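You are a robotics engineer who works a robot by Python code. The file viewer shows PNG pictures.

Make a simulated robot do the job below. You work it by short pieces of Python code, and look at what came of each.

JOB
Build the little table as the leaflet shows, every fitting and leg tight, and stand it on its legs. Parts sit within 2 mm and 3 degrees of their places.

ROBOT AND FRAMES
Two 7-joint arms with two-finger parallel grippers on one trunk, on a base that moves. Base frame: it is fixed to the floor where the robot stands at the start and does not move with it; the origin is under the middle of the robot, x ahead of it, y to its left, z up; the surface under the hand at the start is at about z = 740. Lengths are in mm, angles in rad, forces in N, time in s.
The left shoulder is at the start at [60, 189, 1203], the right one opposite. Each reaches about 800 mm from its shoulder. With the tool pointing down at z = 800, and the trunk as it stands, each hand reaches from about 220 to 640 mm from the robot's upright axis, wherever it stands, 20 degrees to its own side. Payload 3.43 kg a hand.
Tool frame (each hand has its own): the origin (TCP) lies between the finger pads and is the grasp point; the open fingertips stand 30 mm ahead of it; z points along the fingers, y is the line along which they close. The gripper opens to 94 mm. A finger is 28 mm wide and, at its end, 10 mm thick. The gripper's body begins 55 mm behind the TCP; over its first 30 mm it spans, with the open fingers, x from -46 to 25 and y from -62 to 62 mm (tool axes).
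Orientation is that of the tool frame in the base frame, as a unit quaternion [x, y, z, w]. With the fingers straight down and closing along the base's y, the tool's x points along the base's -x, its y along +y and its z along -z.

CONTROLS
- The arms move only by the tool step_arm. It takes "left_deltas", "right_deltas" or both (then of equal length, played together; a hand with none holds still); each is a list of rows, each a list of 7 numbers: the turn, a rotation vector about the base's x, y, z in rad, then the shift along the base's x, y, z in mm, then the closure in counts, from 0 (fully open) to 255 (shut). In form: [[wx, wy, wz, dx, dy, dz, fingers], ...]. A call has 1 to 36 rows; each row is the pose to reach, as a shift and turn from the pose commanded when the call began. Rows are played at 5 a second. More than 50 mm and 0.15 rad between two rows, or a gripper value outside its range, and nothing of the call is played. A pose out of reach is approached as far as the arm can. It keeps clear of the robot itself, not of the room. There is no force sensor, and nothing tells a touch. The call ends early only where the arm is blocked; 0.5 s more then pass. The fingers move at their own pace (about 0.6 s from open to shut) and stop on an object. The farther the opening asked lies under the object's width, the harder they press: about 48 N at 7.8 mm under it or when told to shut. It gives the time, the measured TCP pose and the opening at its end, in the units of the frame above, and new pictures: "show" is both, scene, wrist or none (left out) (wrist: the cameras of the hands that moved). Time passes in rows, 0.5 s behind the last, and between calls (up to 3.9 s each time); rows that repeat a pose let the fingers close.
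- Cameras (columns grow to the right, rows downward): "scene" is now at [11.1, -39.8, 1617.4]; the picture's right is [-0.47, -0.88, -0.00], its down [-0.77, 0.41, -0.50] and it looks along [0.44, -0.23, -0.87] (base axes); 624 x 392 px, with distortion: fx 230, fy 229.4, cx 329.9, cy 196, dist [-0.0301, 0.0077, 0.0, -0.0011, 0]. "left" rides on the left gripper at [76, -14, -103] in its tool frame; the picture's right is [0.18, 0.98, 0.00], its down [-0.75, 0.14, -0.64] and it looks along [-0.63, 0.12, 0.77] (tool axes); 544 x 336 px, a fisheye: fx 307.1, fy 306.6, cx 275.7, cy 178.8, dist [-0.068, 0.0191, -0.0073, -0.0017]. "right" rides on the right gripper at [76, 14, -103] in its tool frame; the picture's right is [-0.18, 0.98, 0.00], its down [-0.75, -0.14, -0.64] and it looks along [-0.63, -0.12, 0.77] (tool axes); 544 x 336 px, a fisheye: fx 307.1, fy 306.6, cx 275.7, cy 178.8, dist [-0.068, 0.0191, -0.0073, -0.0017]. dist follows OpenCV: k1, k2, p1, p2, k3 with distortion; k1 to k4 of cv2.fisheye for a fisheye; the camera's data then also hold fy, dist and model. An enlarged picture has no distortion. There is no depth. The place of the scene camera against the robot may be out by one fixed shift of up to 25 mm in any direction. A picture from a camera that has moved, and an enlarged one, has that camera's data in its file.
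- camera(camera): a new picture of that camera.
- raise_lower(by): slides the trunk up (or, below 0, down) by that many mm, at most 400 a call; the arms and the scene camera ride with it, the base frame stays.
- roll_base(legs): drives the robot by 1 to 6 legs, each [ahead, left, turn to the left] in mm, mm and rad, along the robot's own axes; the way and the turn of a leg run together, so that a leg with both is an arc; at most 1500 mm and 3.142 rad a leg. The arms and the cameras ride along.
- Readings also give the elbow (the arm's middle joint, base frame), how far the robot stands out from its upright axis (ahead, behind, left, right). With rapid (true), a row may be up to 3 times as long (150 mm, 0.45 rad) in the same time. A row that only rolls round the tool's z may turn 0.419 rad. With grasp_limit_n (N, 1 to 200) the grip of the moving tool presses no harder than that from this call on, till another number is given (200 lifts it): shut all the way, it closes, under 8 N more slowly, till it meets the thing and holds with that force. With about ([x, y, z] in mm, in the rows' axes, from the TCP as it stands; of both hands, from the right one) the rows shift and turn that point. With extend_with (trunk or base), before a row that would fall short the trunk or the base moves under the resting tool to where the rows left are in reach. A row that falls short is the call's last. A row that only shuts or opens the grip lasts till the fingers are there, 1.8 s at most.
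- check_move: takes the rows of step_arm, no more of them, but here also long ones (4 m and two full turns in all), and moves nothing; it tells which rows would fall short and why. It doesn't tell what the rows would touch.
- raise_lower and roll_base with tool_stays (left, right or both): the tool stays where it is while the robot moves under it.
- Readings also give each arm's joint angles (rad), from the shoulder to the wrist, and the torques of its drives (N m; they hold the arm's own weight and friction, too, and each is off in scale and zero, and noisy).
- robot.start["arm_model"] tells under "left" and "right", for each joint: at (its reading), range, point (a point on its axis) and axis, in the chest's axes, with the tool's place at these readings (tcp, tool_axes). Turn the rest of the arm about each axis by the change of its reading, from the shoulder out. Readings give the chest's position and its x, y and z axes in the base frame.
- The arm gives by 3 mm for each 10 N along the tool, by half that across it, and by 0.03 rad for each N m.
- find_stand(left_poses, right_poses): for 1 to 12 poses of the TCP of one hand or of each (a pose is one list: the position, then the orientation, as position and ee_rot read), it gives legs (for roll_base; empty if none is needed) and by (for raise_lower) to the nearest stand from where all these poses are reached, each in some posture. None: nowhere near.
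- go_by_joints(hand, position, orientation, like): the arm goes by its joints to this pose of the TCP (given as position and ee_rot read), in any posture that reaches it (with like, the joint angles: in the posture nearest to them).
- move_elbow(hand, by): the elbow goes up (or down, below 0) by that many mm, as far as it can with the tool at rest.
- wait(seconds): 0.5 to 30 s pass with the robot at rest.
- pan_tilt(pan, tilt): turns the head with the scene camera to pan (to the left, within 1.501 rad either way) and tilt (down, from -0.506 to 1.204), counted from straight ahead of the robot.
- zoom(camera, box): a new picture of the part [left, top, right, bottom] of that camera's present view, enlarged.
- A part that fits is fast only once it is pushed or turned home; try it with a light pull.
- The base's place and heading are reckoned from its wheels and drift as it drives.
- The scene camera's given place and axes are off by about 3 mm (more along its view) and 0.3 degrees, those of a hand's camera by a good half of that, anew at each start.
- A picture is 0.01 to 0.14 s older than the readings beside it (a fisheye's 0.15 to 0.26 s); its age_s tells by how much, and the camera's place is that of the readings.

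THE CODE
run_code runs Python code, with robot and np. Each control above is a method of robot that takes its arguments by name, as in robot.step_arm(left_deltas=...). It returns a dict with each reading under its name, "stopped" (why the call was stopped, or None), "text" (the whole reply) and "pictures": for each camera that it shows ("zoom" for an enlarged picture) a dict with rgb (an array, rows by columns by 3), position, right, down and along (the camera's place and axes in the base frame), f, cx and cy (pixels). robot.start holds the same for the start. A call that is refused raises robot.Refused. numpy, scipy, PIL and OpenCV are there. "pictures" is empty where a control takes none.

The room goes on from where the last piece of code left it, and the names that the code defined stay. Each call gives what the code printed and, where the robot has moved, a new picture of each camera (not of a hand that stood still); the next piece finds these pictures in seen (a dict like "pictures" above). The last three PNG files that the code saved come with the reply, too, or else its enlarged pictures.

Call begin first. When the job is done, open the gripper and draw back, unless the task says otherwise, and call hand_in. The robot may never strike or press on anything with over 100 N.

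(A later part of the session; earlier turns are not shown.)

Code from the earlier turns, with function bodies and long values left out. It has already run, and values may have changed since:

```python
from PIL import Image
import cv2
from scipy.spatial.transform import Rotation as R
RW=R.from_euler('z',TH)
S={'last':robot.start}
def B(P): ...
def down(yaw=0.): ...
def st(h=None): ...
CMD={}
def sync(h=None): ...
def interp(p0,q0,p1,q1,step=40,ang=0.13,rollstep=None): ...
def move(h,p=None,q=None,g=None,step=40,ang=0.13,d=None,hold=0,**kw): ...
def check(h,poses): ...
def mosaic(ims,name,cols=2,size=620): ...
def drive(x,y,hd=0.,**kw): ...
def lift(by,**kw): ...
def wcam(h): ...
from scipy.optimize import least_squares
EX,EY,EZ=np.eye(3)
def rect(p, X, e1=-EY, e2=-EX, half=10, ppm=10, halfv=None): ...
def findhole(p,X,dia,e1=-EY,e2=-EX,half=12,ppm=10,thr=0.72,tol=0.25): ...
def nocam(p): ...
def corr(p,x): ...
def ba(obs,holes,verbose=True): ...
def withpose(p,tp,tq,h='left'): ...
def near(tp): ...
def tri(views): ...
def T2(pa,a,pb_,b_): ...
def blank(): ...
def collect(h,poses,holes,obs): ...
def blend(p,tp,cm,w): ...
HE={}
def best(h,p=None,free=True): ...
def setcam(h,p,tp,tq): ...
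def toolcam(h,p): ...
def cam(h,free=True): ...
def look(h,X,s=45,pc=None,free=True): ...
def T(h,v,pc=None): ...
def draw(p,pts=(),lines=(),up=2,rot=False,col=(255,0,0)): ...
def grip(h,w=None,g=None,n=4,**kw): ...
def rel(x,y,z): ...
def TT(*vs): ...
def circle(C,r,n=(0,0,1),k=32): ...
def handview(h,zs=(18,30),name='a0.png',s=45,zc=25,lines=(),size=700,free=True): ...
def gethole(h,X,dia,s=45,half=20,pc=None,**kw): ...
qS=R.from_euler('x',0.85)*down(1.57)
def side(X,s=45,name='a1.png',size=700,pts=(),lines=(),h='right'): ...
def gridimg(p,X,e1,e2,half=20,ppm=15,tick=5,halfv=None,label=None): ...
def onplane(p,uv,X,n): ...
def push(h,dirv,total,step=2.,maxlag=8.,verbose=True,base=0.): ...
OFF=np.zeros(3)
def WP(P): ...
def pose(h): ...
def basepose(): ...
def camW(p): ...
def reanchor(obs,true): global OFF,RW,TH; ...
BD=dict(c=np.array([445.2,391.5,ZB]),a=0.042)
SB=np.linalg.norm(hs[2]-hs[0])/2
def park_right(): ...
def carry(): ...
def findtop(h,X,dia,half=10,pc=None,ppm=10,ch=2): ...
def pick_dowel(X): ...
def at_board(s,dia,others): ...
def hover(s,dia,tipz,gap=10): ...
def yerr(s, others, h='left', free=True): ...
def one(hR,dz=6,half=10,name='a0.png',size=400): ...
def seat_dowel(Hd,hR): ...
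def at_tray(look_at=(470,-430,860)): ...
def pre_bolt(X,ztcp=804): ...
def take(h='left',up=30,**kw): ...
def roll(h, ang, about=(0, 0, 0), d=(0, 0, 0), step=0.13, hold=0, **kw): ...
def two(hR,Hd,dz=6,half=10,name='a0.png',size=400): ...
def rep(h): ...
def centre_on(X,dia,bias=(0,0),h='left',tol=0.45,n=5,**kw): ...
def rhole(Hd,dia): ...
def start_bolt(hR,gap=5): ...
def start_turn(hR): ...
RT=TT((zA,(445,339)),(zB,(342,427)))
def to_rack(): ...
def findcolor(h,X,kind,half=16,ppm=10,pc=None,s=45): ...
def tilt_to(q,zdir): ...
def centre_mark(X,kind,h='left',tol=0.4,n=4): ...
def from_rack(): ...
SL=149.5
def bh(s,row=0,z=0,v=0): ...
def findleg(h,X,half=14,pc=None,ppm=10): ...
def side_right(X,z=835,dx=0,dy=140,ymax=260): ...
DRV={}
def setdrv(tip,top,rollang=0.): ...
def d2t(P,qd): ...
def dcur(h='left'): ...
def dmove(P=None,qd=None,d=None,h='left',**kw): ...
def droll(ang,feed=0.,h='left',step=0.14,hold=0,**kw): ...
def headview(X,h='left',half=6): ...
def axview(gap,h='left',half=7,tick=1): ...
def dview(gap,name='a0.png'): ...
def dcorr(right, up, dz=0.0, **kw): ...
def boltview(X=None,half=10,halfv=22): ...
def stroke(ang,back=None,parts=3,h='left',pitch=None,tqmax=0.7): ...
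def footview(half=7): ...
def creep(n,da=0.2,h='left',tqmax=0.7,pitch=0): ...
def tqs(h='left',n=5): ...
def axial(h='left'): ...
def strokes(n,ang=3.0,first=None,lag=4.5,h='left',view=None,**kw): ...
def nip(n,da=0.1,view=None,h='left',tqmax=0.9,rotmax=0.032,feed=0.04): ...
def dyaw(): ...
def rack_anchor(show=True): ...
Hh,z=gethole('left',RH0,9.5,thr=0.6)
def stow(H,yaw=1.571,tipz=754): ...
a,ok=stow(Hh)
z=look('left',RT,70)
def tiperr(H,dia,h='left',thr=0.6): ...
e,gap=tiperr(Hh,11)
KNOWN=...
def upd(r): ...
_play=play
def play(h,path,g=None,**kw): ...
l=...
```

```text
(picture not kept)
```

```python
dmove(d=[0,0,3.5]); grip('left',50); move('left',d=[0,0,130],step=20,hold=1)
z=look('left',RT,70); a=np.array(draw(z,[RT],rot=True))
from_rack(); drive(50,20,0); lift(-70)
move('left',[470,390,930],down(0),g=0,hold=2)
def locate_board(h='left',rng=70,pc=None,holes=None):
    # coarse: dark blobs on the board's plane, matched to the four leg holes; then fine
    pc=pc or cam(h); C=bh(0,0.5); ppm=2; hw,hv=260,210
    im=rect(pc,C,half=hw,ppm=ppm,halfv=hv).astype(np.float32); g=im[...,0]
    dog=cv2.GaussianBlur(g,(0,0),12)-cv2.GaussianBlur(g,(0,0),3.5)
    wood=cv2.GaussianBlur(((im[...,0]>im[...,2]*1.2)&(im[...,0]>130)).astype(np.float32),(0,0),14)>0.7
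    sc=np.where(wood,np.minimum(dog,45),0); bestv=(-1,)
    model=holes or [(s,r) for s in (-SL,SL) for r in (0,1)]
    for a in np.arange(-0.09,0.091,0.006):
        Ra=R.from_euler('z',a); acc=np.zeros((2*rng*ppm,2*rng*ppm),np.float32); pad=np.pad(sc,rng*ppm)
        for s,r in model:
            v=Ra.apply(bh(s,r)-C); i=int(round((hv-v[0])*ppm)); j=int(round((hw-v[1])*ppm))
            acc+=pad[i:i+2*rng*ppm,j:j+2*rng*ppm]
        i,j=np.unravel_index(acc.argmax(),acc.shape)
        if acc.max()>bestv[0]: bestv=(acc.max(),a,np.array([rng-i/ppm,rng-j/ppm,0]))
    v,a,sh=bestv; ob=[];tr=[]
    for s,r in model:
        X=C+sh+R.from_euler('z',a).apply(bh(s,r)-C); f=findleg(h,X,pc=pc,half=11)
        if f is not None: ob.append(f); tr.append(bh(s,r))
    print('coarse',round(float(v)),round(a,3),sh,len(ob),'fine')
    return ob,tr
SL=150.;ROW=190.
ob,tr=locate_board()
if len(ob)>=2: reanchor(ob,tr)
mosaic([a],'a0.png',1,300)
```

```text
coarse 135 -0.036 [ 20.5 -24.5   0. ] 4 fine
reanchor: angle 0.0232 shift [-20.5  24.4] res 1.42 base [41.38 23.5   0.02]
at 796 s; pictures: scene, right, left, a0.png
```

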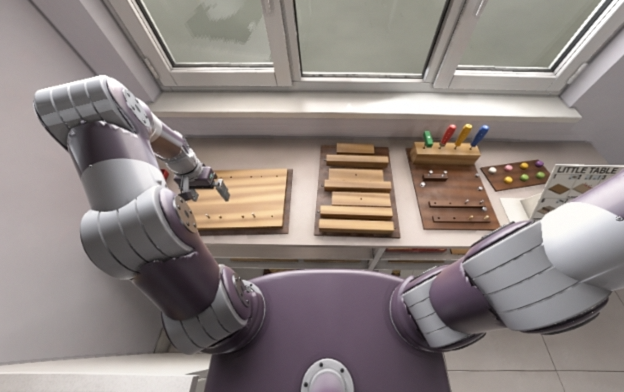

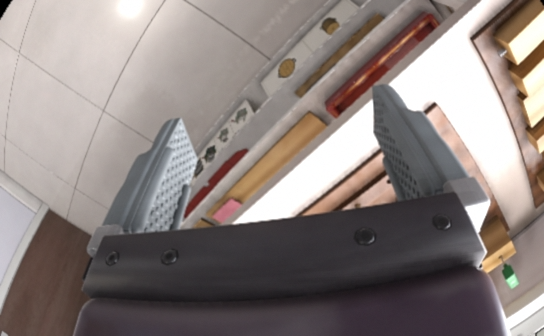

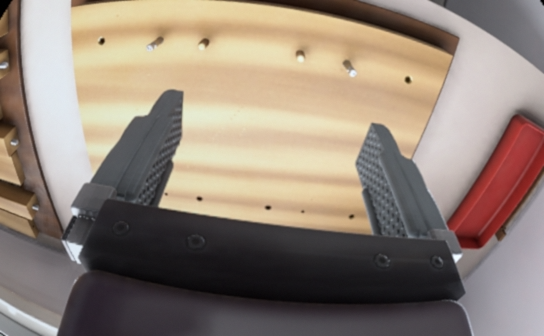

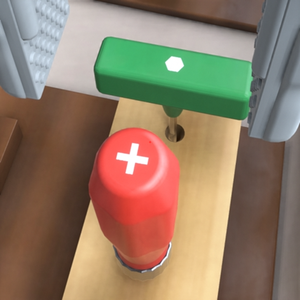

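```python
move('left',[430,400,950],down(0))
drive(100,40,0)
move('left',[470,390,930],down(0),hold=2)
ob,tr=locate_board(rng=30); reanchor(ob,tr)
move('right',rel(300,-330,980),down(0)); move('right',[530,-96,900],down(0),hold=2)
Hr,z=gethole('right',[536,-96,767],7,s=60,tol=0.35); print(Hr,findhole(z,Hr,7,tol=0.35))
HRr=Hr.copy(); obsR=[]
psr=[(Hr+[0,0,70],down(y)) for y in (0,0.8,1.6,2.4,2.0,1.2,0.4,-0.4,-1.2,-2.0,-2.6,-1.6,-0.8)]+[(Hr+[0,0,160],down(y)) for y in (0,1.2,2.4,0.6,-1.2,-2.4,-0.6)]
for tx,ty in ((0.35,0),(-0.35,0),(0,0.3),(0,-0.35)):
    q=R.from_rotvec([tx,ty,0])*down(0); psr.append((Hr-q.apply([-10,0,110]),q))
collect('right',psr,{0:(Hr,7)},obsR)
def blendh(h,p,tp,cm):
    he=HE[h]; qc=R.from_matrix(np.stack([p['right'],p['down'],p['along']],1)@he['R0'].T); pcx=p['position']-qc.apply(he['t0'])
    rv=0.35*(tp[1]*cm[1].inv()).as_rotvec()+0.35*(qc*cm[1].inv()).as_rotvec()
    return 0.4*cm[0]+0.3*tp[0]+0.3*pcx,R.from_rotvec(rv)*cm[1]
A=np.array([tp[1].inv().apply(p['position']-tp[0]) for k,p,uv,d,tp,cm in obsR]); print('t0',A.mean(0),A.std(0))
o=[(k,setcam('right',p,*blendh('right',p,tp,cm)),uv,d,tp) for k,p,uv,d,tp,cm in obsR]
xr,Hh=ba(o,{0:(Hr,7)},False); print(Hh,np.mean([x[3] for x in obsR]))
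blank()
```

```text
coarse 90 -0.006 [ 0.5 -1.   0. ] 2 fine
reanchor: angle -0.0071 shift [0.7 0.2] res 0.99 base [102.86  43.69   0.  ]
[533.13 -95.98 767.  ] (array([533.13, -95.98, 767.  ]), np.float64(7.249781266125725), np.float64(0.034285852295407544))
1 1 1 1 1 1 1 1 1 1 1 1 1 1 1 1 1 1 1 1 1 1 1 1 t0 [  76.48   14.41 -101.07] [0.83 0.75 0.8 ]
cal [-1.79  1.71  1.23] [-3.37 -0.32  0.75] sd [0.52 0.58 2.04] [3.08 3.06 3.47] rms 0.4281234608512057
{0: array([536.52, -96.51, 767.53])} 7.245927102590241
at 854 s; pictures: scene, right, left, n.png
```

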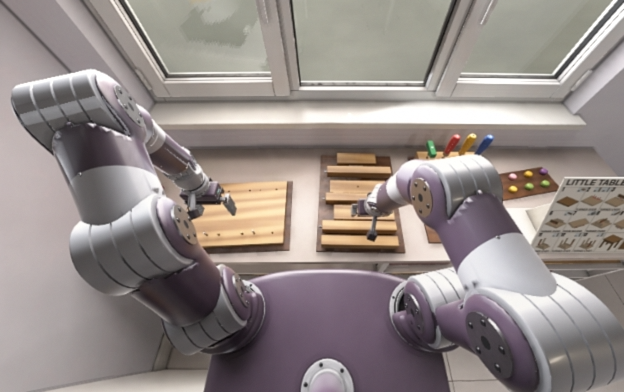

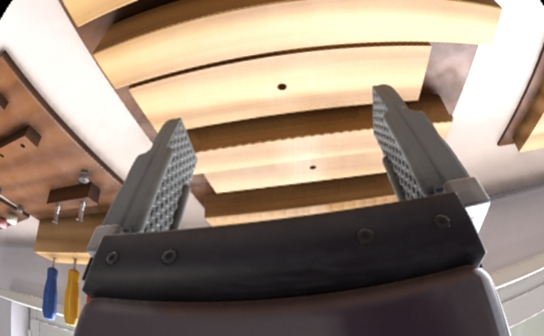

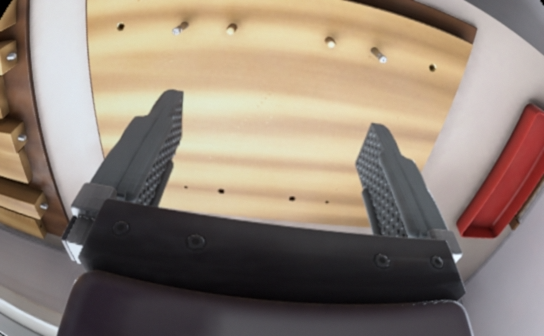

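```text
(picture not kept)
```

```python
he=HE['right']; he['t']=he['t']+he['R']@xr[:3]; he['R']=he['R']@R.from_rotvec(xr[3:]).as_matrix(); print(he['t'])
move('right',[655,-85,940],down(0),hold=2)
pc=cam('right'); pM=pc
a=gridimg(pc,[630,-85,781.5],-EY,-EX,160,3.6,20,halfv=70); b_=gridimg(pc,[660,-85,767.3],-EY,-EX,160,3.6,20,halfv=70)
Image.fromarray(np.vstack([a,b_])).save('a0.png')
```

```text
[  74.76   12.05 -101.89]
at 856 s; pictures: scene, right, a0.png
```

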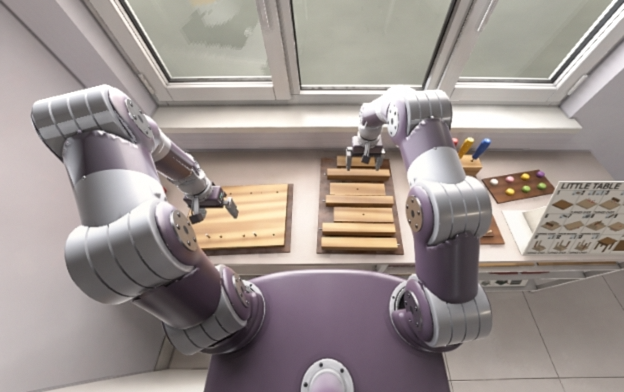

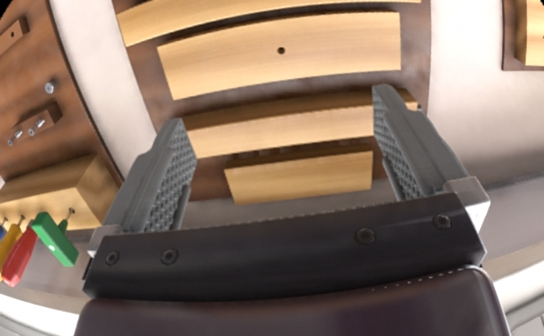

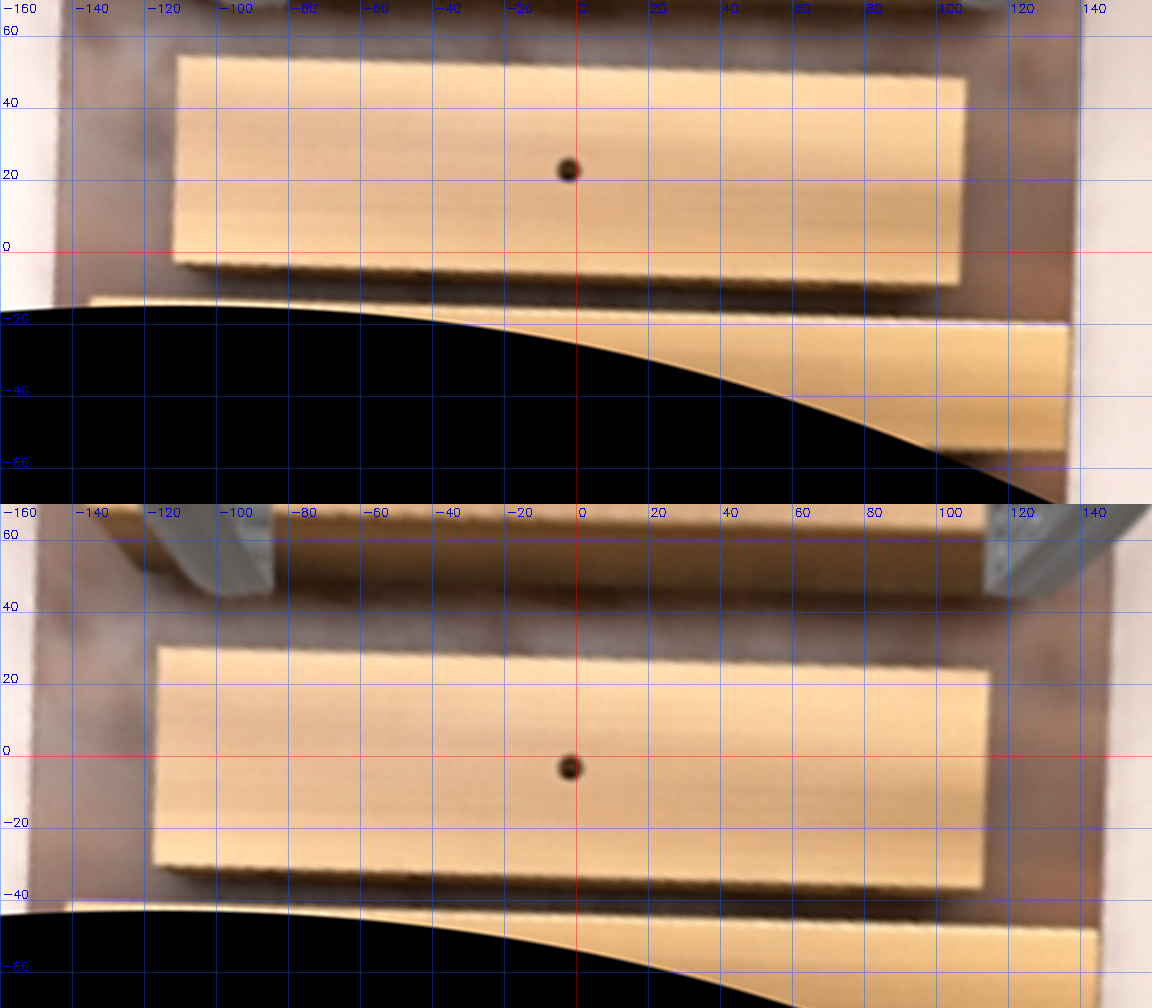

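```python
def gw(w): return float(np.clip((94-w)/94*255,0,255))
L3=np.array([596.3,-86,781.5])
move('right',[L3[0],L3[1],860],down(-0.027+1.571),g=gw(52),hold=2)
pc=cam('right'); tp,tq=pc['tool']
a=gridimg(pc,[tp[0],tp[1],781.5],-EY,-EX,40,8,5)
move('right',[L3[0],L3[1],800.5],step=15,hold=2); rep('right')
z=handview('right',(19,),zc=19,s=110,name=None)
mosaic([a,z['im']],'a0.png',2,450)
```

```text
p [594.2 -88.  799.9] err [-2.1 -2.  -0.6] rot(tool) [-1.  2.  4.] j7 -1.403 tq7 -0.12 w 52.0
at 861 s; pictures: scene, right, a0.png
```

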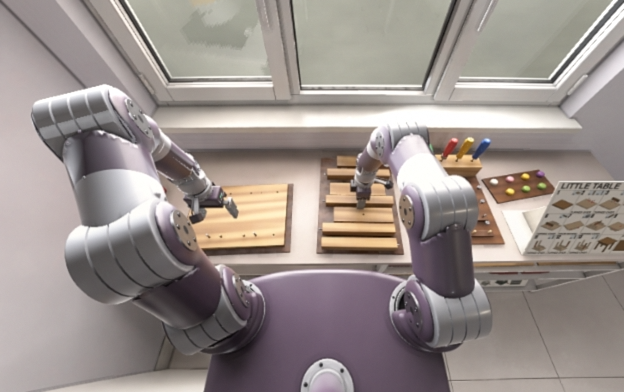

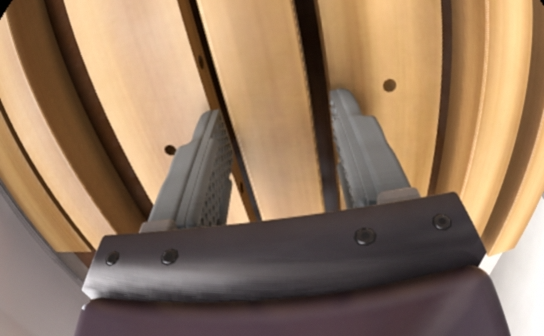

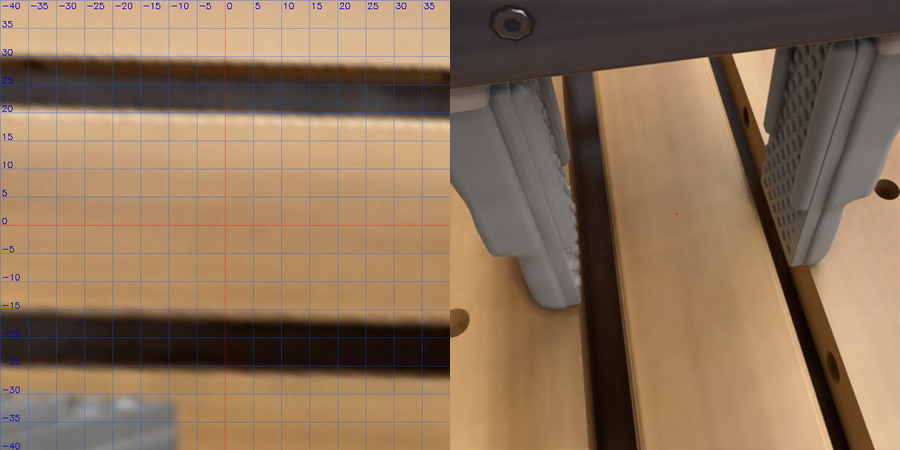

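```python
move('right',d=[1.2,0,0])
print(grip('right',g=255,n=5))
move('right',d=[0,0,20],step=8); move('right',d=[0,0,60]); rep('right')
move('right',[570,-279,880],down(0),hold=1)
pc=cam('right'); Image.fromarray(gridimg(pc,[590,-279,745],-EY,-EX,90,3.5,20,halfv=110)).save('a0.png')
```

```text
35.3
p [596.8 -86.7 879.4] err [-0.7 -0.7 -1.1] rot(tool) [-5. -3. -3.] j7 -1.424 tq7 -0.04 w 35.3
at 868 s; pictures: scene, right, a0.png
```

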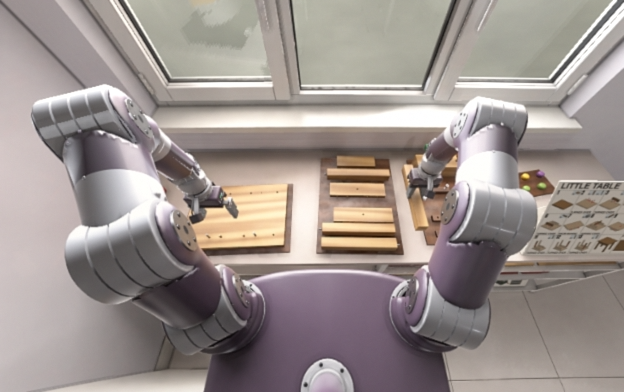

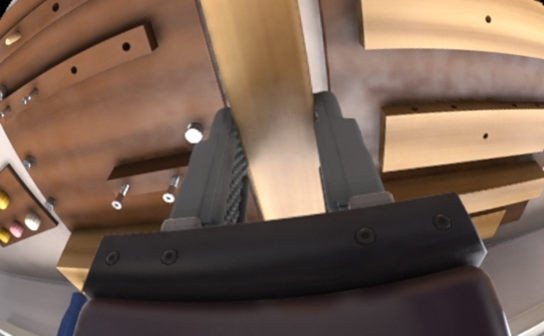

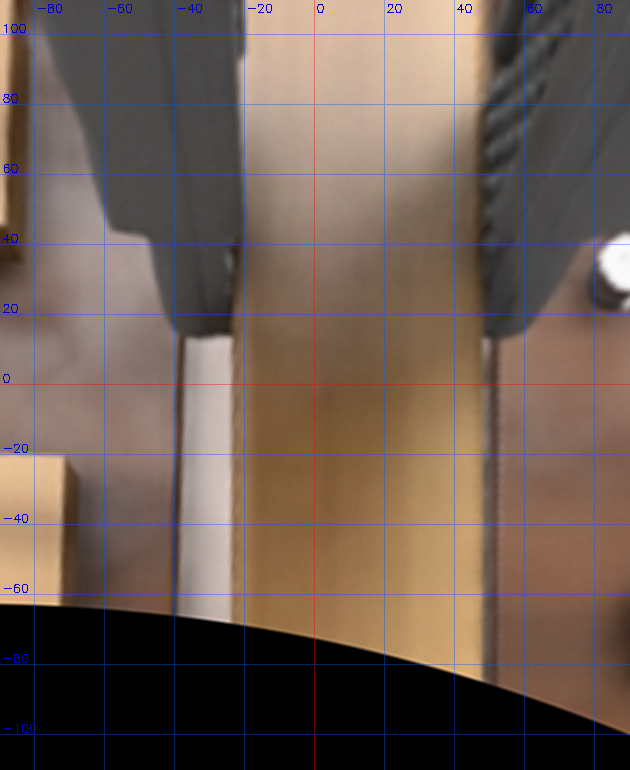

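```python
move('right',[570,-283,803],step=15)
l=push('right',[0,0,-1],14,step=2,maxlag=1.8,verbose=False); print(np.round(l,1),pose('right')[0])
grip('right',55); move('right',d=[0,0,70])
LEG3=np.array([570,-283,pose('right')[0][2]])
RF=np.array([656.7,-83,767.3]); ar=-0.028
ur=R.from_euler('z',ar).apply(EY)
G=RF-ur*55
move('right',[G[0],G[1],860],down(ar+1.571),g=gw(80),hold=2)
move('right',[G[0],G[1],779.5],step=15,hold=2); rep('right')
z=handview('right',(12,),zc=15,s=130)
```

```text
[-1.1 -1.4 -0.1 -0.4 -0.   0.3  1.5] [ 567.68 -284.34  790.5 ]
p [ 653.6 -138.9  780. ] err [-1.5 -0.9  0.5] rot(tool) [-4.  3. -4.] j7 -1.531 tq7 0.03 w 80.2
at 880 s; pictures: scene, right, a0.png
```

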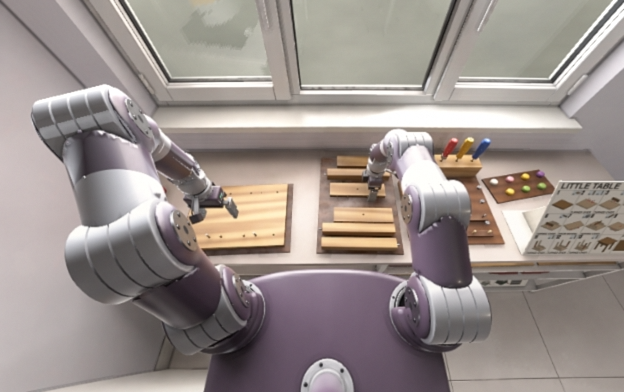

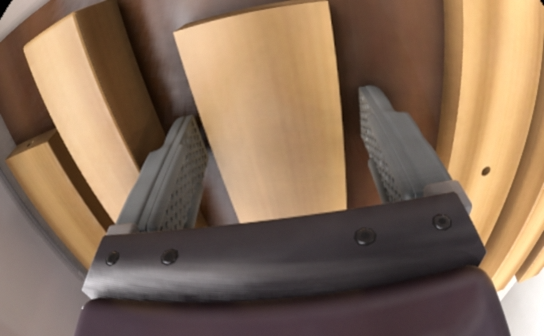

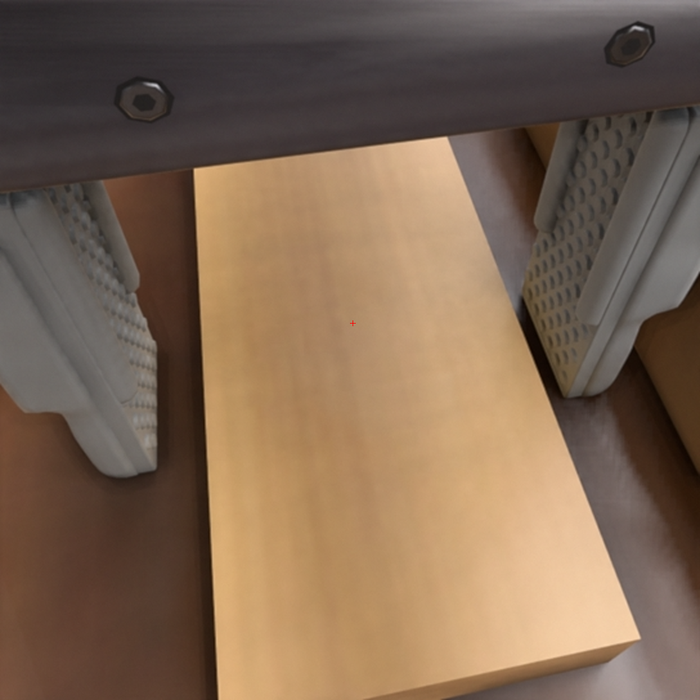

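```python
move('right',d=[1.0,0,0])
print(grip('right',g=255,n=5))
move('right',d=[0,0,20],step=8); move('right',d=[0,0,80]); rep('right')
qH=R.from_matrix(np.array([[1,0,0],[0,0,-1],[0,1,0]]).T)  # x=+X, y=-Z, z=+Y
move('left',[450,400,1020],down(0),g=gw(50))
print(check('right',[([520,0,930],down(3.1)),([500,130,950],qH)]))
print(check('right',[([520,0,930],down(2.3)),([510,60,940],R.from_euler('x',0.6)*down(3.0)),([500,130,950],qH)]))
print(check('right',[([520,0,930],down(0)),([510,60,940],down(-1.6)),([510,60,940],down(-3.1)),([500,130,950],qH)]))
blank()
```

```text
59.8
p [ 653.9 -139.4  878.6] err [-2.2 -1.5 -0.9] rot(tool) [ 0.  0. -4.] j7 -1.539 tq7 -0.06 w 59.8
right hand would fall short: row 2 (row 2: joint 3, 7 at its end (1 is at the shoulder); short by 108.0 mm and 1.414 rad; another posture of the arm reaches the last pose; with extend_with the robot looks for a place from which the rows are in reach)
right hand would fall short: row 2, 3 (row 2: joint 3, 7 at its end (1 is at the shoulder); short by 16.0 mm and 0.244 rad; another posture of the arm reaches the last pose; with extend_with the robot looks for a place from which the rows are in reach)
right hand would fall short: row 2, 3, 4 (row 2: joint 7 at its end (1 is at the shoulder); short by 15.0 mm and 1.169 rad; another posture of the arm reaches the last pose; with extend_with the robot looks for a place from which the rows are in reach)
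at 885 s; pictures: scene, right, left, n.png
```

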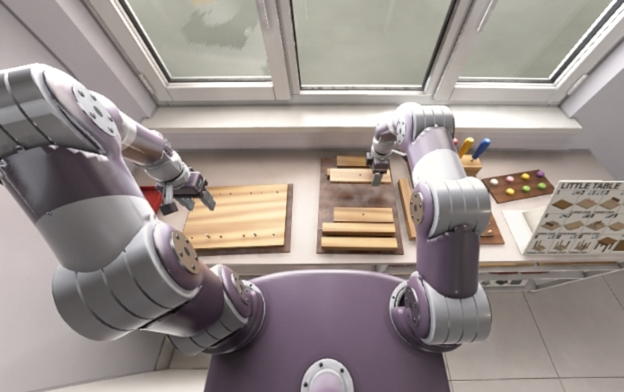

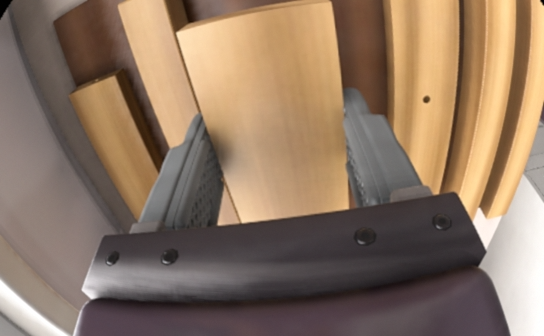

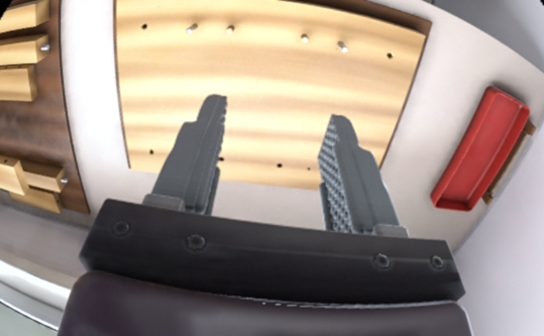

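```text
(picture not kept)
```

```python
AM=robot.start['arm_model']
def chestW(base=None,z=None):
    r=S['last']
    if base is None: return WP(r['chest position']),RW.inv()*R.from_matrix(np.array(r['chest axes']).T)
    return np.array([base[0],base[1],z or r['chest position'][2]]),R.from_euler('z',base[2])
def fk(h,j,ch=None,pts=False):
    m=AM[h]; Rm=np.eye(3); t=np.zeros(3); P=[]
    for a,p,d in zip(m['axis'],m['point'],np.array(j)-m['at']):
        a=np.array(a); p=np.array(p); P.append(Rm@p+t)
        Ri=R.from_rotvec(a/np.linalg.norm(a)*d).as_matrix(); t=t+Rm@(p-Ri@p); Rm=Rm@Ri
    cp,cq=ch or chestW()
    p=cp+cq.apply(Rm@np.array(m['tcp'])+t); q=cq*R.from_matrix(Rm@np.array(m['tool_axes']).T)
    return (p,q,cp+cq.apply(np.array(P))) if pts else (p,q)
def ik(h,p,q,j0,ch=None):
    lo,hi=np.array(AM[h]['range']).T; j0=np.clip(j0,lo+1e-3,hi-1e-3); ch=ch or chestW()
    def f(j):
        a,b_=fk(h,j,ch); return np.r_[(a-p),(b_*q.inv()).as_rotvec()*200,(j-j0)*1.0]
    s=least_squares(f,j0,bounds=(lo,hi),max_nfev=40); return s.x,np.linalg.norm(s.fun[:6])
def trace(h,way,ch=None,j=None,start=None):
    j=np.array(j if j is not None else S['last'][h+'_joint angles']); p0,q0=start or CMD[h]
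    for p,q in way:
        worst=0
        for pp,qq in interp(p0,q0,np.array(p,float),q,80,0.3):
            j,e=ik(h,pp,qq,j,ch); worst=max(worst,e)
        p0,q0=np.array(p,float),q; print(np.round(p),j.round(2),'err %.1f'%worst,'wrist',fk(h,j,ch,True)[2][5].round(0),'elbow',fk(h,j,ch,True)[2][3].round(0))
    return j
print(fk('right',S['last']['right_joint angles'])[0],pose('right')[0])
def horiz(az,rollang=0.,pitch=0.):
    # tool pointing level at azimuth az; roll 0: camera below (as after pitching up from down(0)); roll>0 like yaw>0 before pitching
    return R.from_euler('z',az)*R.from_euler('y',-np.pi/2+pitch)*down(rollang)
way=[([600,-110,930],down(1.571)),([640,-100,950],horiz(0,1.571,0.6)),([640,-60,950],horiz(0.2,1.571)),([560,90,950],horiz(1.0,1.571)),([500,130,950],horiz(1.571,1.571))]
trace('right',way); print(check('right',way)); blank()
```

```text
[ 652.64 -138.15  878.33] [ 653.88 -139.71  878.2 ]
[ 600 -110  930] [-0.08  0.64  0.45  1.41  0.    0.64 -1.5 ] err 0.0 wrist [ 600. -110. 1135.] elbow [ 411. -124. 1331.]
[ 640 -100  950] [-0.15 -0.07  1.66  1.02 -2.86  0.45  1.4 ] err 0.8 wrist [ 471.  -99. 1066.] elbow [ 306. -122. 1282.]
[640 -60 950] [-0.29  0.19  1.66  0.9  -2.86  0.96  1.45] err 58.9 wrist [ 458.  -56. 1005.] elbow [ 326.  -94. 1241.]
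[560  90 950] [-0.72  0.06  1.66  1.08 -2.86  0.96  1.4 ] err 126.1 wrist [ 376.   44. 1020.] elbow [ 282.  -38. 1263.]
[500 130 950] [-0.96 -0.1   1.66  1.29 -2.86  0.96  1.33] err 197.2 wrist [ 307.   63. 1036.] elbow [ 244.  -26. 1286.]
right hand would fall short: row 3, 4, 5 (row 3: joint 3, 5 at its end (1 is at the shoulder); short by 37.0 mm and 0.628 rad; another posture of the arm reaches the last pose; with extend_with the robot looks for a place from which the rows are in reach)
at 885 s; pictures: scene, n.png
```

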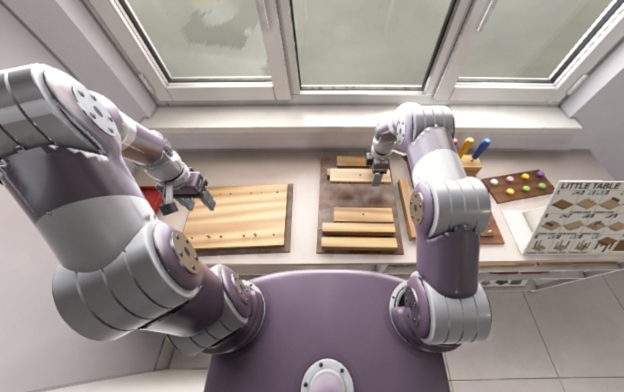

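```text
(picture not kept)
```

```python
def iks(h,p,q,ch=None,n=14,neg=None,ref=None):
    rng_=np.random.default_rng(0); out=[]; ch=ch or chestW(); lo,hi=np.array(AM[h]['range']).T
    ref=np.array(ref if ref is not None else S['last'][h+'_joint angles'])
    for i in range(n):
        j0=np.array([rng_.uniform(-1,1),0.5,0.5,1.8,rng_.uniform(-2,2),rng_.uniform(-1.6,0.6),rng_.uniform(-2.5,2.5)])
        j,e=ik(h,np.array(p,float),q,j0,ch)
        if e<1 and (neg is None or (j[5]<0)==neg) and not any(np.abs(j-o)[[0,4,5,6]].max()<0.5 for o in out): out.append(j)
    return sorted(out,key=lambda j:np.abs(j-ref).sum())
def jpath(h,j1,j0=None,n=6):
    j0=np.array(j0 if j0 is not None else S['last'][h+'_joint angles'])
    for t in np.linspace(0,1,n):
        p,q,P=fk(h,j0+(j1-j0)*t,pts=True); print('  ',p.round(0),'z',q.apply(EZ).round(2),'x',q.apply(EX).round(2),'wrist',P[5].round(0))
def goj(h,p,q,like):
    r=upd(robot.go_by_joints(hand=h,position=[*map(float,B(np.array(p,float)-OFF))],orientation=[*map(float,(RW*q).as_quat())],like=[*map(float,like)]))
    if r['stopped']: print('STOPPED',r['stopped'])
    sync(h); e=np.linalg.norm(CMD[h][0]-p)
    if e<4 and not r['stopped']: CMD[h]=(np.array(p,float),q)
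    else: print('goj err',e)
    return r
for p,az in (([560,120,960],1.0),([520,130,960],1.571),([600,80,960],0.6)):
    print(p,az,[j.round(2) for j in iks('right',p,horiz(az,1.571))])
blank()
```

```text
[560, 120, 960] 1.0 [array([-0.31,  0.93,  0.57,  1.71, -0.69, -1.63, -1.62])]
[520, 130, 960] 1.571 [array([-0.19,  1.04,  0.42,  1.55, -1.38, -1.55, -1.45])]
[600, 80, 960] 0.6 [array([-0.39,  0.89,  0.64,  1.71, -0.22, -1.67, -1.59])]
at 885 s; pictures: n.png
```

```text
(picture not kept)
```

```python
move('right',[590,-110,960])
PH=np.array([520,130,960.]); qH=horiz(1.571,1.571)
jH=iks('right',PH,qH)[0]; jpath('right',jH)
goj('right',PH,qH,jH); st('right')
move('left',[470,170,1075],down(0),hold=2)
pc=cam('left'); z=look('left',[470,150,980],150,pc); draw(z,rot=True).resize((800,800)).save('a0.png')
```

```text
[ 588. -109.  964.] z [-0. -0. -1.] x [-0.02 -1.    0.  ] wrist [ 588. -109. 1169.]
   [ 653. -106.  932.] z [ 0.34 -0.03 -0.94] x [ 0.23 -0.97  0.11] wrist [ 584. -100. 1124.]
   [692. -55. 917.] z [ 0.57  0.18 -0.8 ] x [ 0.5  -0.85  0.17] wrist [ 574.  -92. 1081.]
   [680.  26. 915.] z [ 0.59  0.54 -0.6 ] x [ 0.76 -0.63  0.16] wrist [ 560.  -85. 1039.]
   [615.  99. 927.] z [ 0.35  0.87 -0.35] x [ 0.93 -0.34  0.1 ] wrist [542. -79. 998.]
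   [520. 130. 960.] z [-0.  1. -0.] x [1. 0. 0.] wrist [520. -75. 960.]
Traceback (most recent call last):
  File "code113", line 4, in <module>
    goj('right',PH,qH,jH); st('right')
    ~~~^^^^^^^^^^^^^^^^^^
  File "code112", line 14, in goj
    r=upd(robot.go_by_joints(hand=h,position=[*map(float,B(np.array(p,float)-OFF))],orientation=[*map(float,(RW*q).as_quat())],like=[*map(float,like)]))
          ~~~~~~~~~~~~~~~~~~^^^^^^^^^^^^^^^^^^^^^^^^^^^^^^^^^^^^^^^^^^^^^^^^^^^^^^^^^^^^^^^^^^^^^^^^^^^^^^^^^^^^^^^^^^^^^^^^^^^^^^^^^^^^^^^^^^^^^^^^^^^
Refused: it found no way there; nothing moved
at 886 s; pictures: scene, right
```

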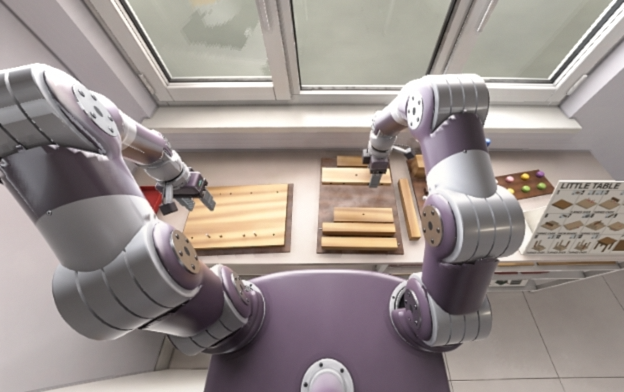

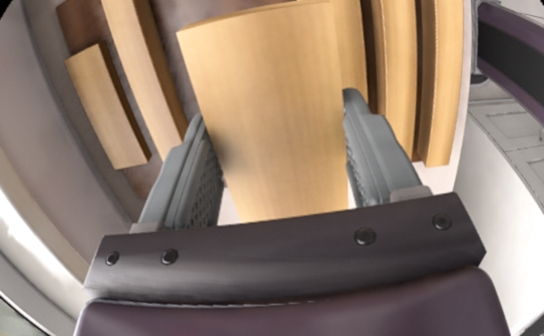

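```python
def flip(h,j6=-0.55,j5=0.0):
    # short joint move through the straight wrist, tool height about kept
    j=np.array(S['last'][h+'_joint angles']); j1=j.copy(); j1[5]=j6; j1[4]=j5
    p,q=fk(h,j1); p0=CMD[h][0]; pf=fk(h,j)[0]; d=p-pf
    tgt=p0+np.r_[d[:2]*0.35,0]; j2,e=ik(h,tgt+(pf-p0),q,j1); print('flip to',tgt.round(0),j2.round(2),round(e,1))
    return goj(h,tgt,q,j2)
flip('right'); st('right')
way=[([620,0,960],horiz(0.6,1.571,0.15)),(PH,qH)]
print(check('right',way))
if 'every row' in check('right',way):
    for p,q in way: move('right',p,q)
    st('right')
    move('left',[470,170,1075],down(0),hold=2)
    pc=cam('left'); z=look('left',[470,150,980],150,pc); draw(z,rot=True).resize((800,800)).save('a0.png')
```

```text
flip to [ 657. -105.  960.] [-0.09  0.55  0.8   1.7   0.   -1.14 -1.47] 0.0
right p [ 657.3 -104.6  959.8] x [0.042, -0.995, -0.087] z [0.939, 0.069, -0.336] grip 59.8 j [-0.094, 0.463, 0.958, 1.581, 0.017, -1.087, -1.48]
every row is in reach
right p [518.7 131.7 959.3] x [1.0, -0.001, -0.002] z [0.001, 1.0, 0.001] grip 59.8 j [-0.201, 0.812, 0.894, 1.196, -1.381, -1.525, -1.337]
at 894 s; pictures: scene, right, left, a0.png
```

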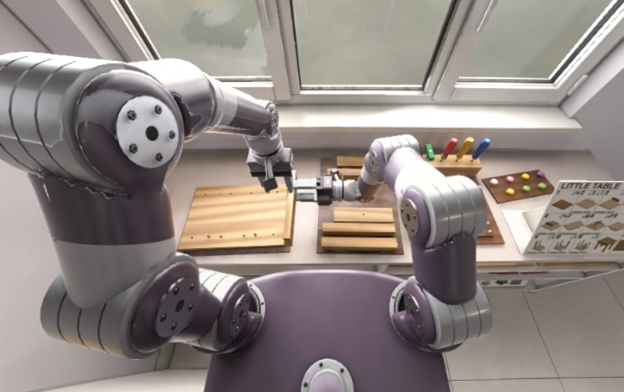

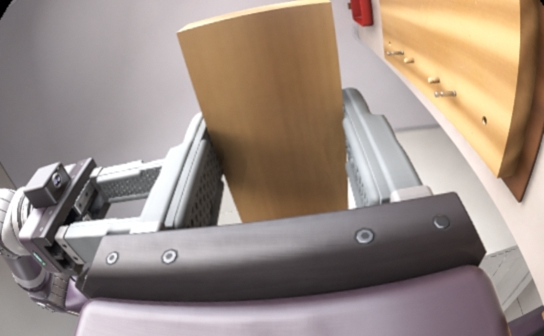

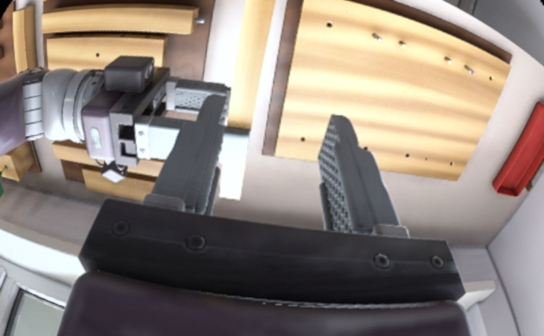

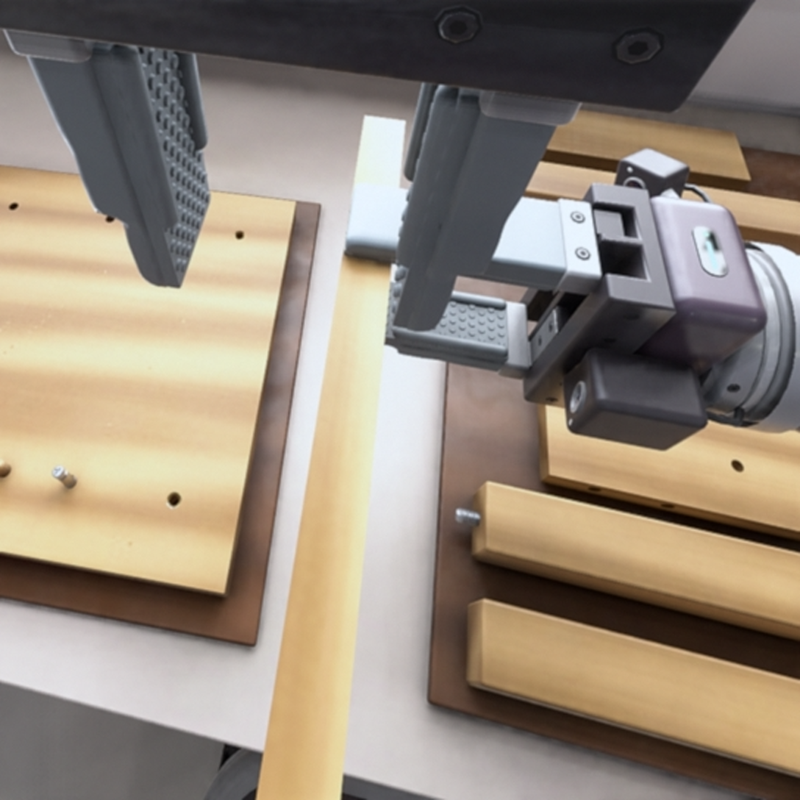

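```python
move('left',[455,152,1060],down(0),hold=2)
pc=cam('left'); z=look('left',[470,150,980],170,pc)
Image.fromarray(gridimg(z,[490,150,989.5],EX,-EY,110,5.5,10,halfv=30)).save('a0.png'); print(pc['tool'][0])
```

```text
[ 454.31  152.19 1061.36]
at 895 s; pictures: scene, left, a0.png
```

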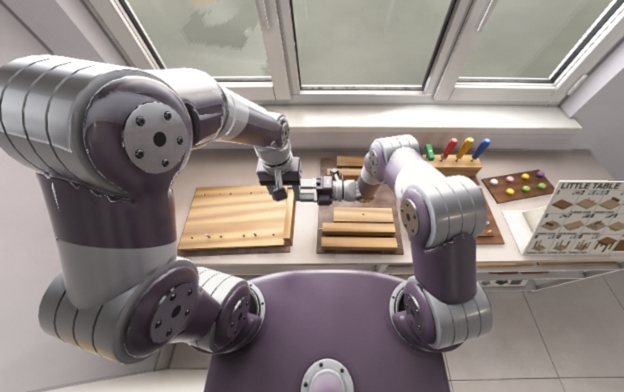

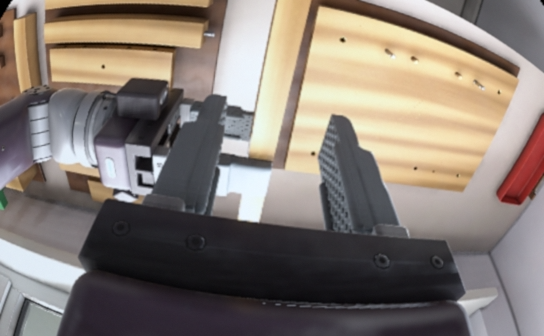

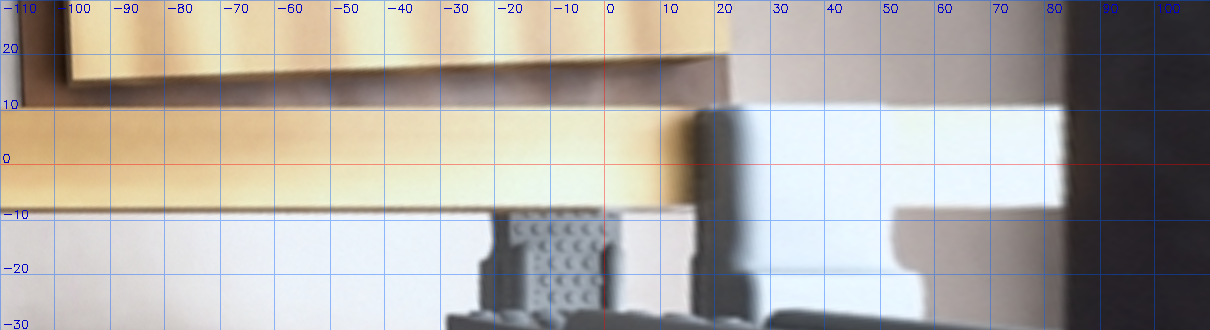

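```python
move('left',[464,151.6,1030],g=gw(42)); move('left',[464,151.6,981],step=15,hold=2); rep('left')
z1=handview('left',(-9,),zc=0,s=100,name=None)
print(grip('left',g=255,n=5)); rep('left'); rep('right')
print(grip('right',84)); rep('left')
move('right',d=[0,-70,0],step=20,hold=1)
z2=look('right',[464,151,960],150)
mosaic([z1['im'],np.array(draw(z2,rot=True))],'a0.png',2,500)
```

```text
p [462.3 151.8 981.5] err [-1.7  0.2  0.5] rot(tool) [-1. -2. -3.] j7 0.269 tq7 0.0 w 41.7
21.8
p [462.3 151.9 981.9] err [-1.7  0.3  0.9] rot(tool) [-1. -4.  1.] j7 0.267 tq7 0.31 w 21.8
p [519.5 130.7 960.4] err [-0.5  0.7  0.4] rot(tool) [-2.  1.  1.] j7 -1.337 tq7 -0.02 w 59.8
83.5
p [462.3 152.  981.4] err [-1.7  0.4  0.4] rot(tool) [-2. -1. -1.] j7 0.267 tq7 -0.01 w 21.8
at 901 s; pictures: scene, right, left, a0.png
```

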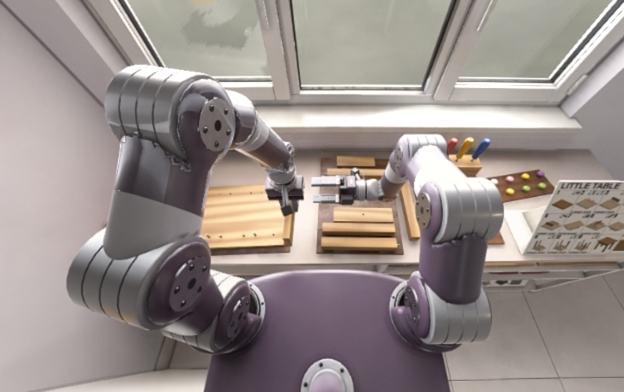

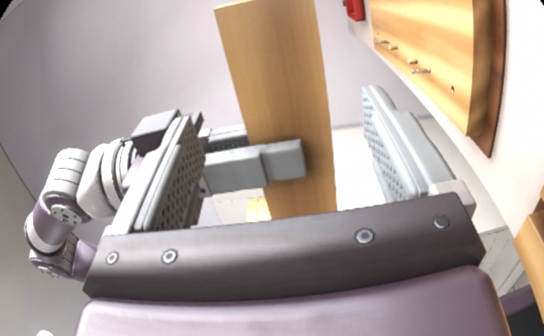

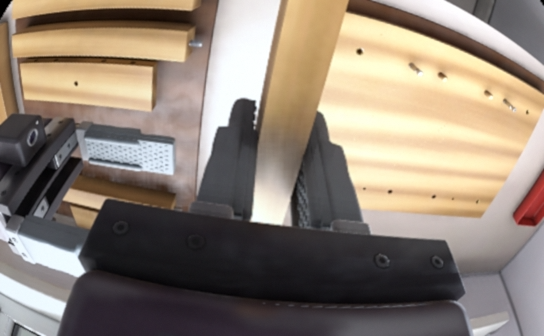

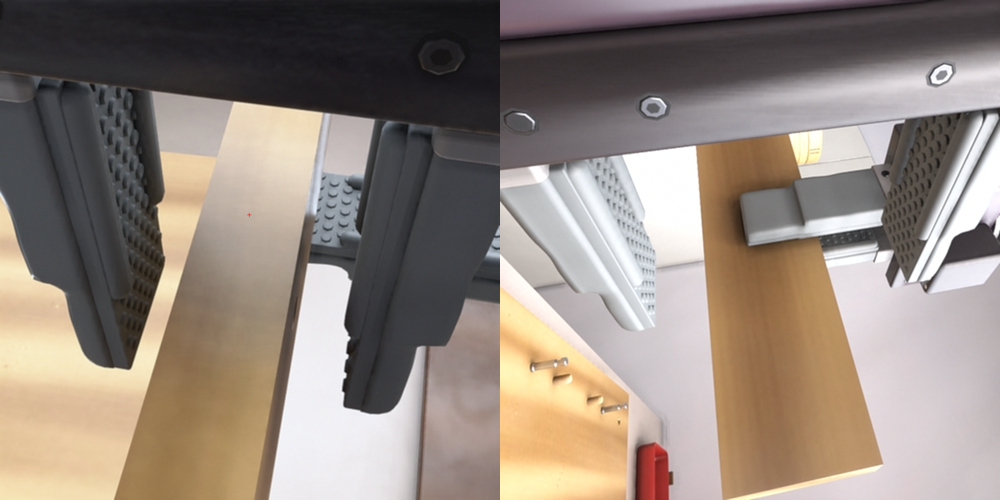

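```python
move('right',[500,20,940],horiz(1.4,1.571))
move('left',[450,300,960],down(0.8)); move('left',bh(0,z=50.5+45),down(1.571+BD['a']),hold=2)
move('right',[480,20,930],qS)
move('right',[449,150,850],qS,hold=1); st()
zr=look('right',bh(-SB,z=35),60)
zs=look('scene',bh(0,z=50),45)
mosaic([np.array(draw(zr,rot=True)),np.array(draw(zs))],'a0.png',2,600)
```

```text
left p [444.3 391.1 868.6] x [0.04, -0.999, -0.005] z [-0.004, 0.005, -1.0] grip 21.8 j [0.513, 0.424, 0.798, 1.681, -0.033, 0.241, 1.134]
right p [446.7 147.9 850.9] x [-0.005, -0.66, -0.751] z [-0.001, 0.751, -0.66] grip 83.5 j [-0.456, 0.757, 0.733, 1.597, -1.164, -0.826, 0.07]
base [102.863, 43.686, 0.003] chest z 1161.5 out [405.0, 255.0, 398.0, 276.0] t 911.0 stopped None
at 911 s; pictures: scene, right, left, a0.png
```

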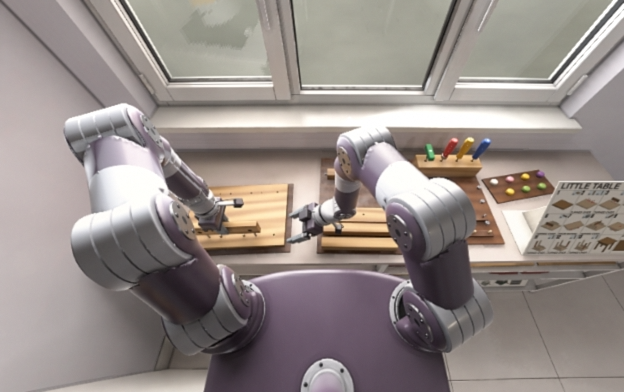

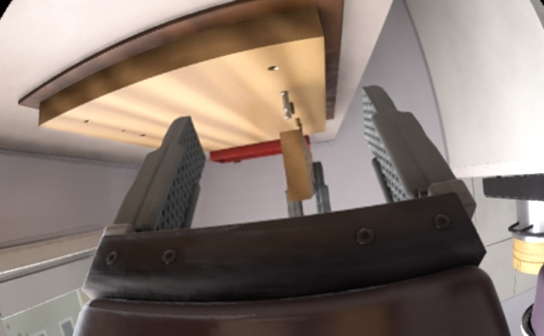

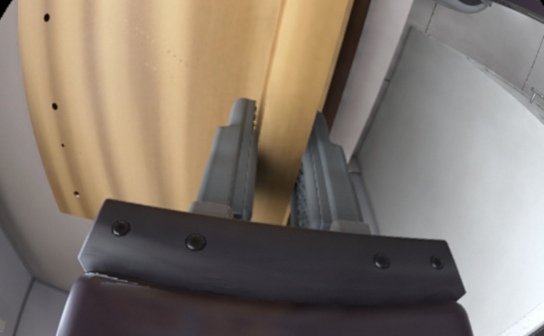

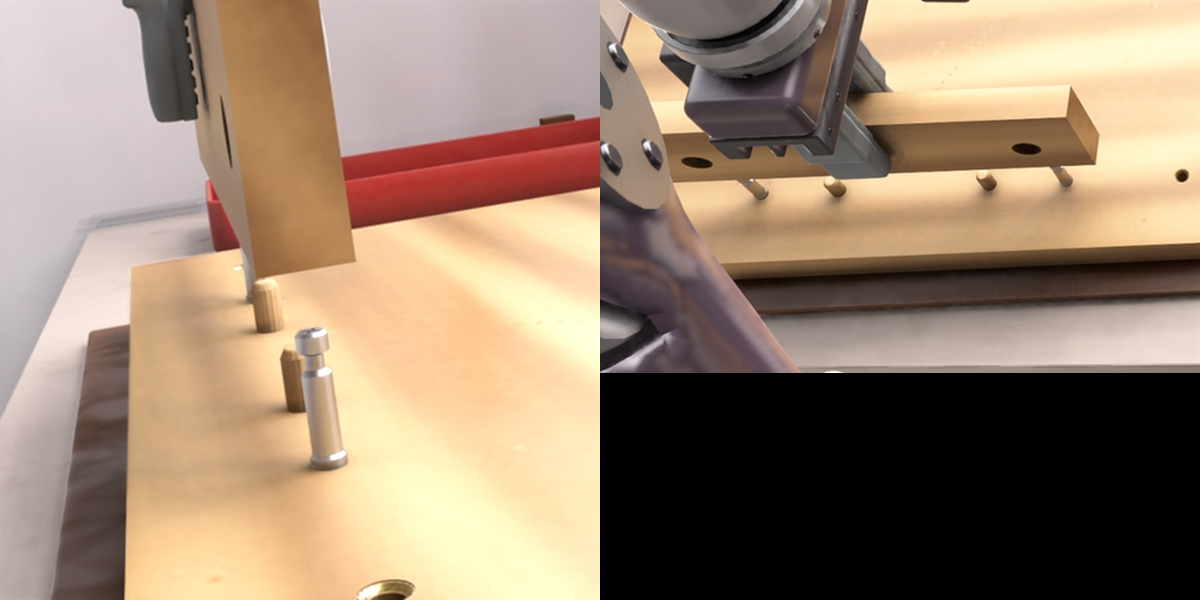

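```python
move('left',d=[0,0,-12],step=6,hold=2)
zr=look('right',bh(-SB,z=30),60); draw(zr,rot=True).save('a0.png')
zs=look('scene',bh(0,z=45),47); draw(zs).save('a1.png'); print(zs['rgb'].shape)
LP=best('left',wcam('left')); print(LP[0],LP[1].as_matrix().round(4).tolist())
```

```text
(388, 624, 3)
[444.38 392.01 855.32] [[0.041, -0.9992, -0.0038], [-0.9992, -0.041, 0.0032], [-0.0033, 0.0037, -1.0]]
at 912 s; pictures: scene, left, a0.png, a1.png
```

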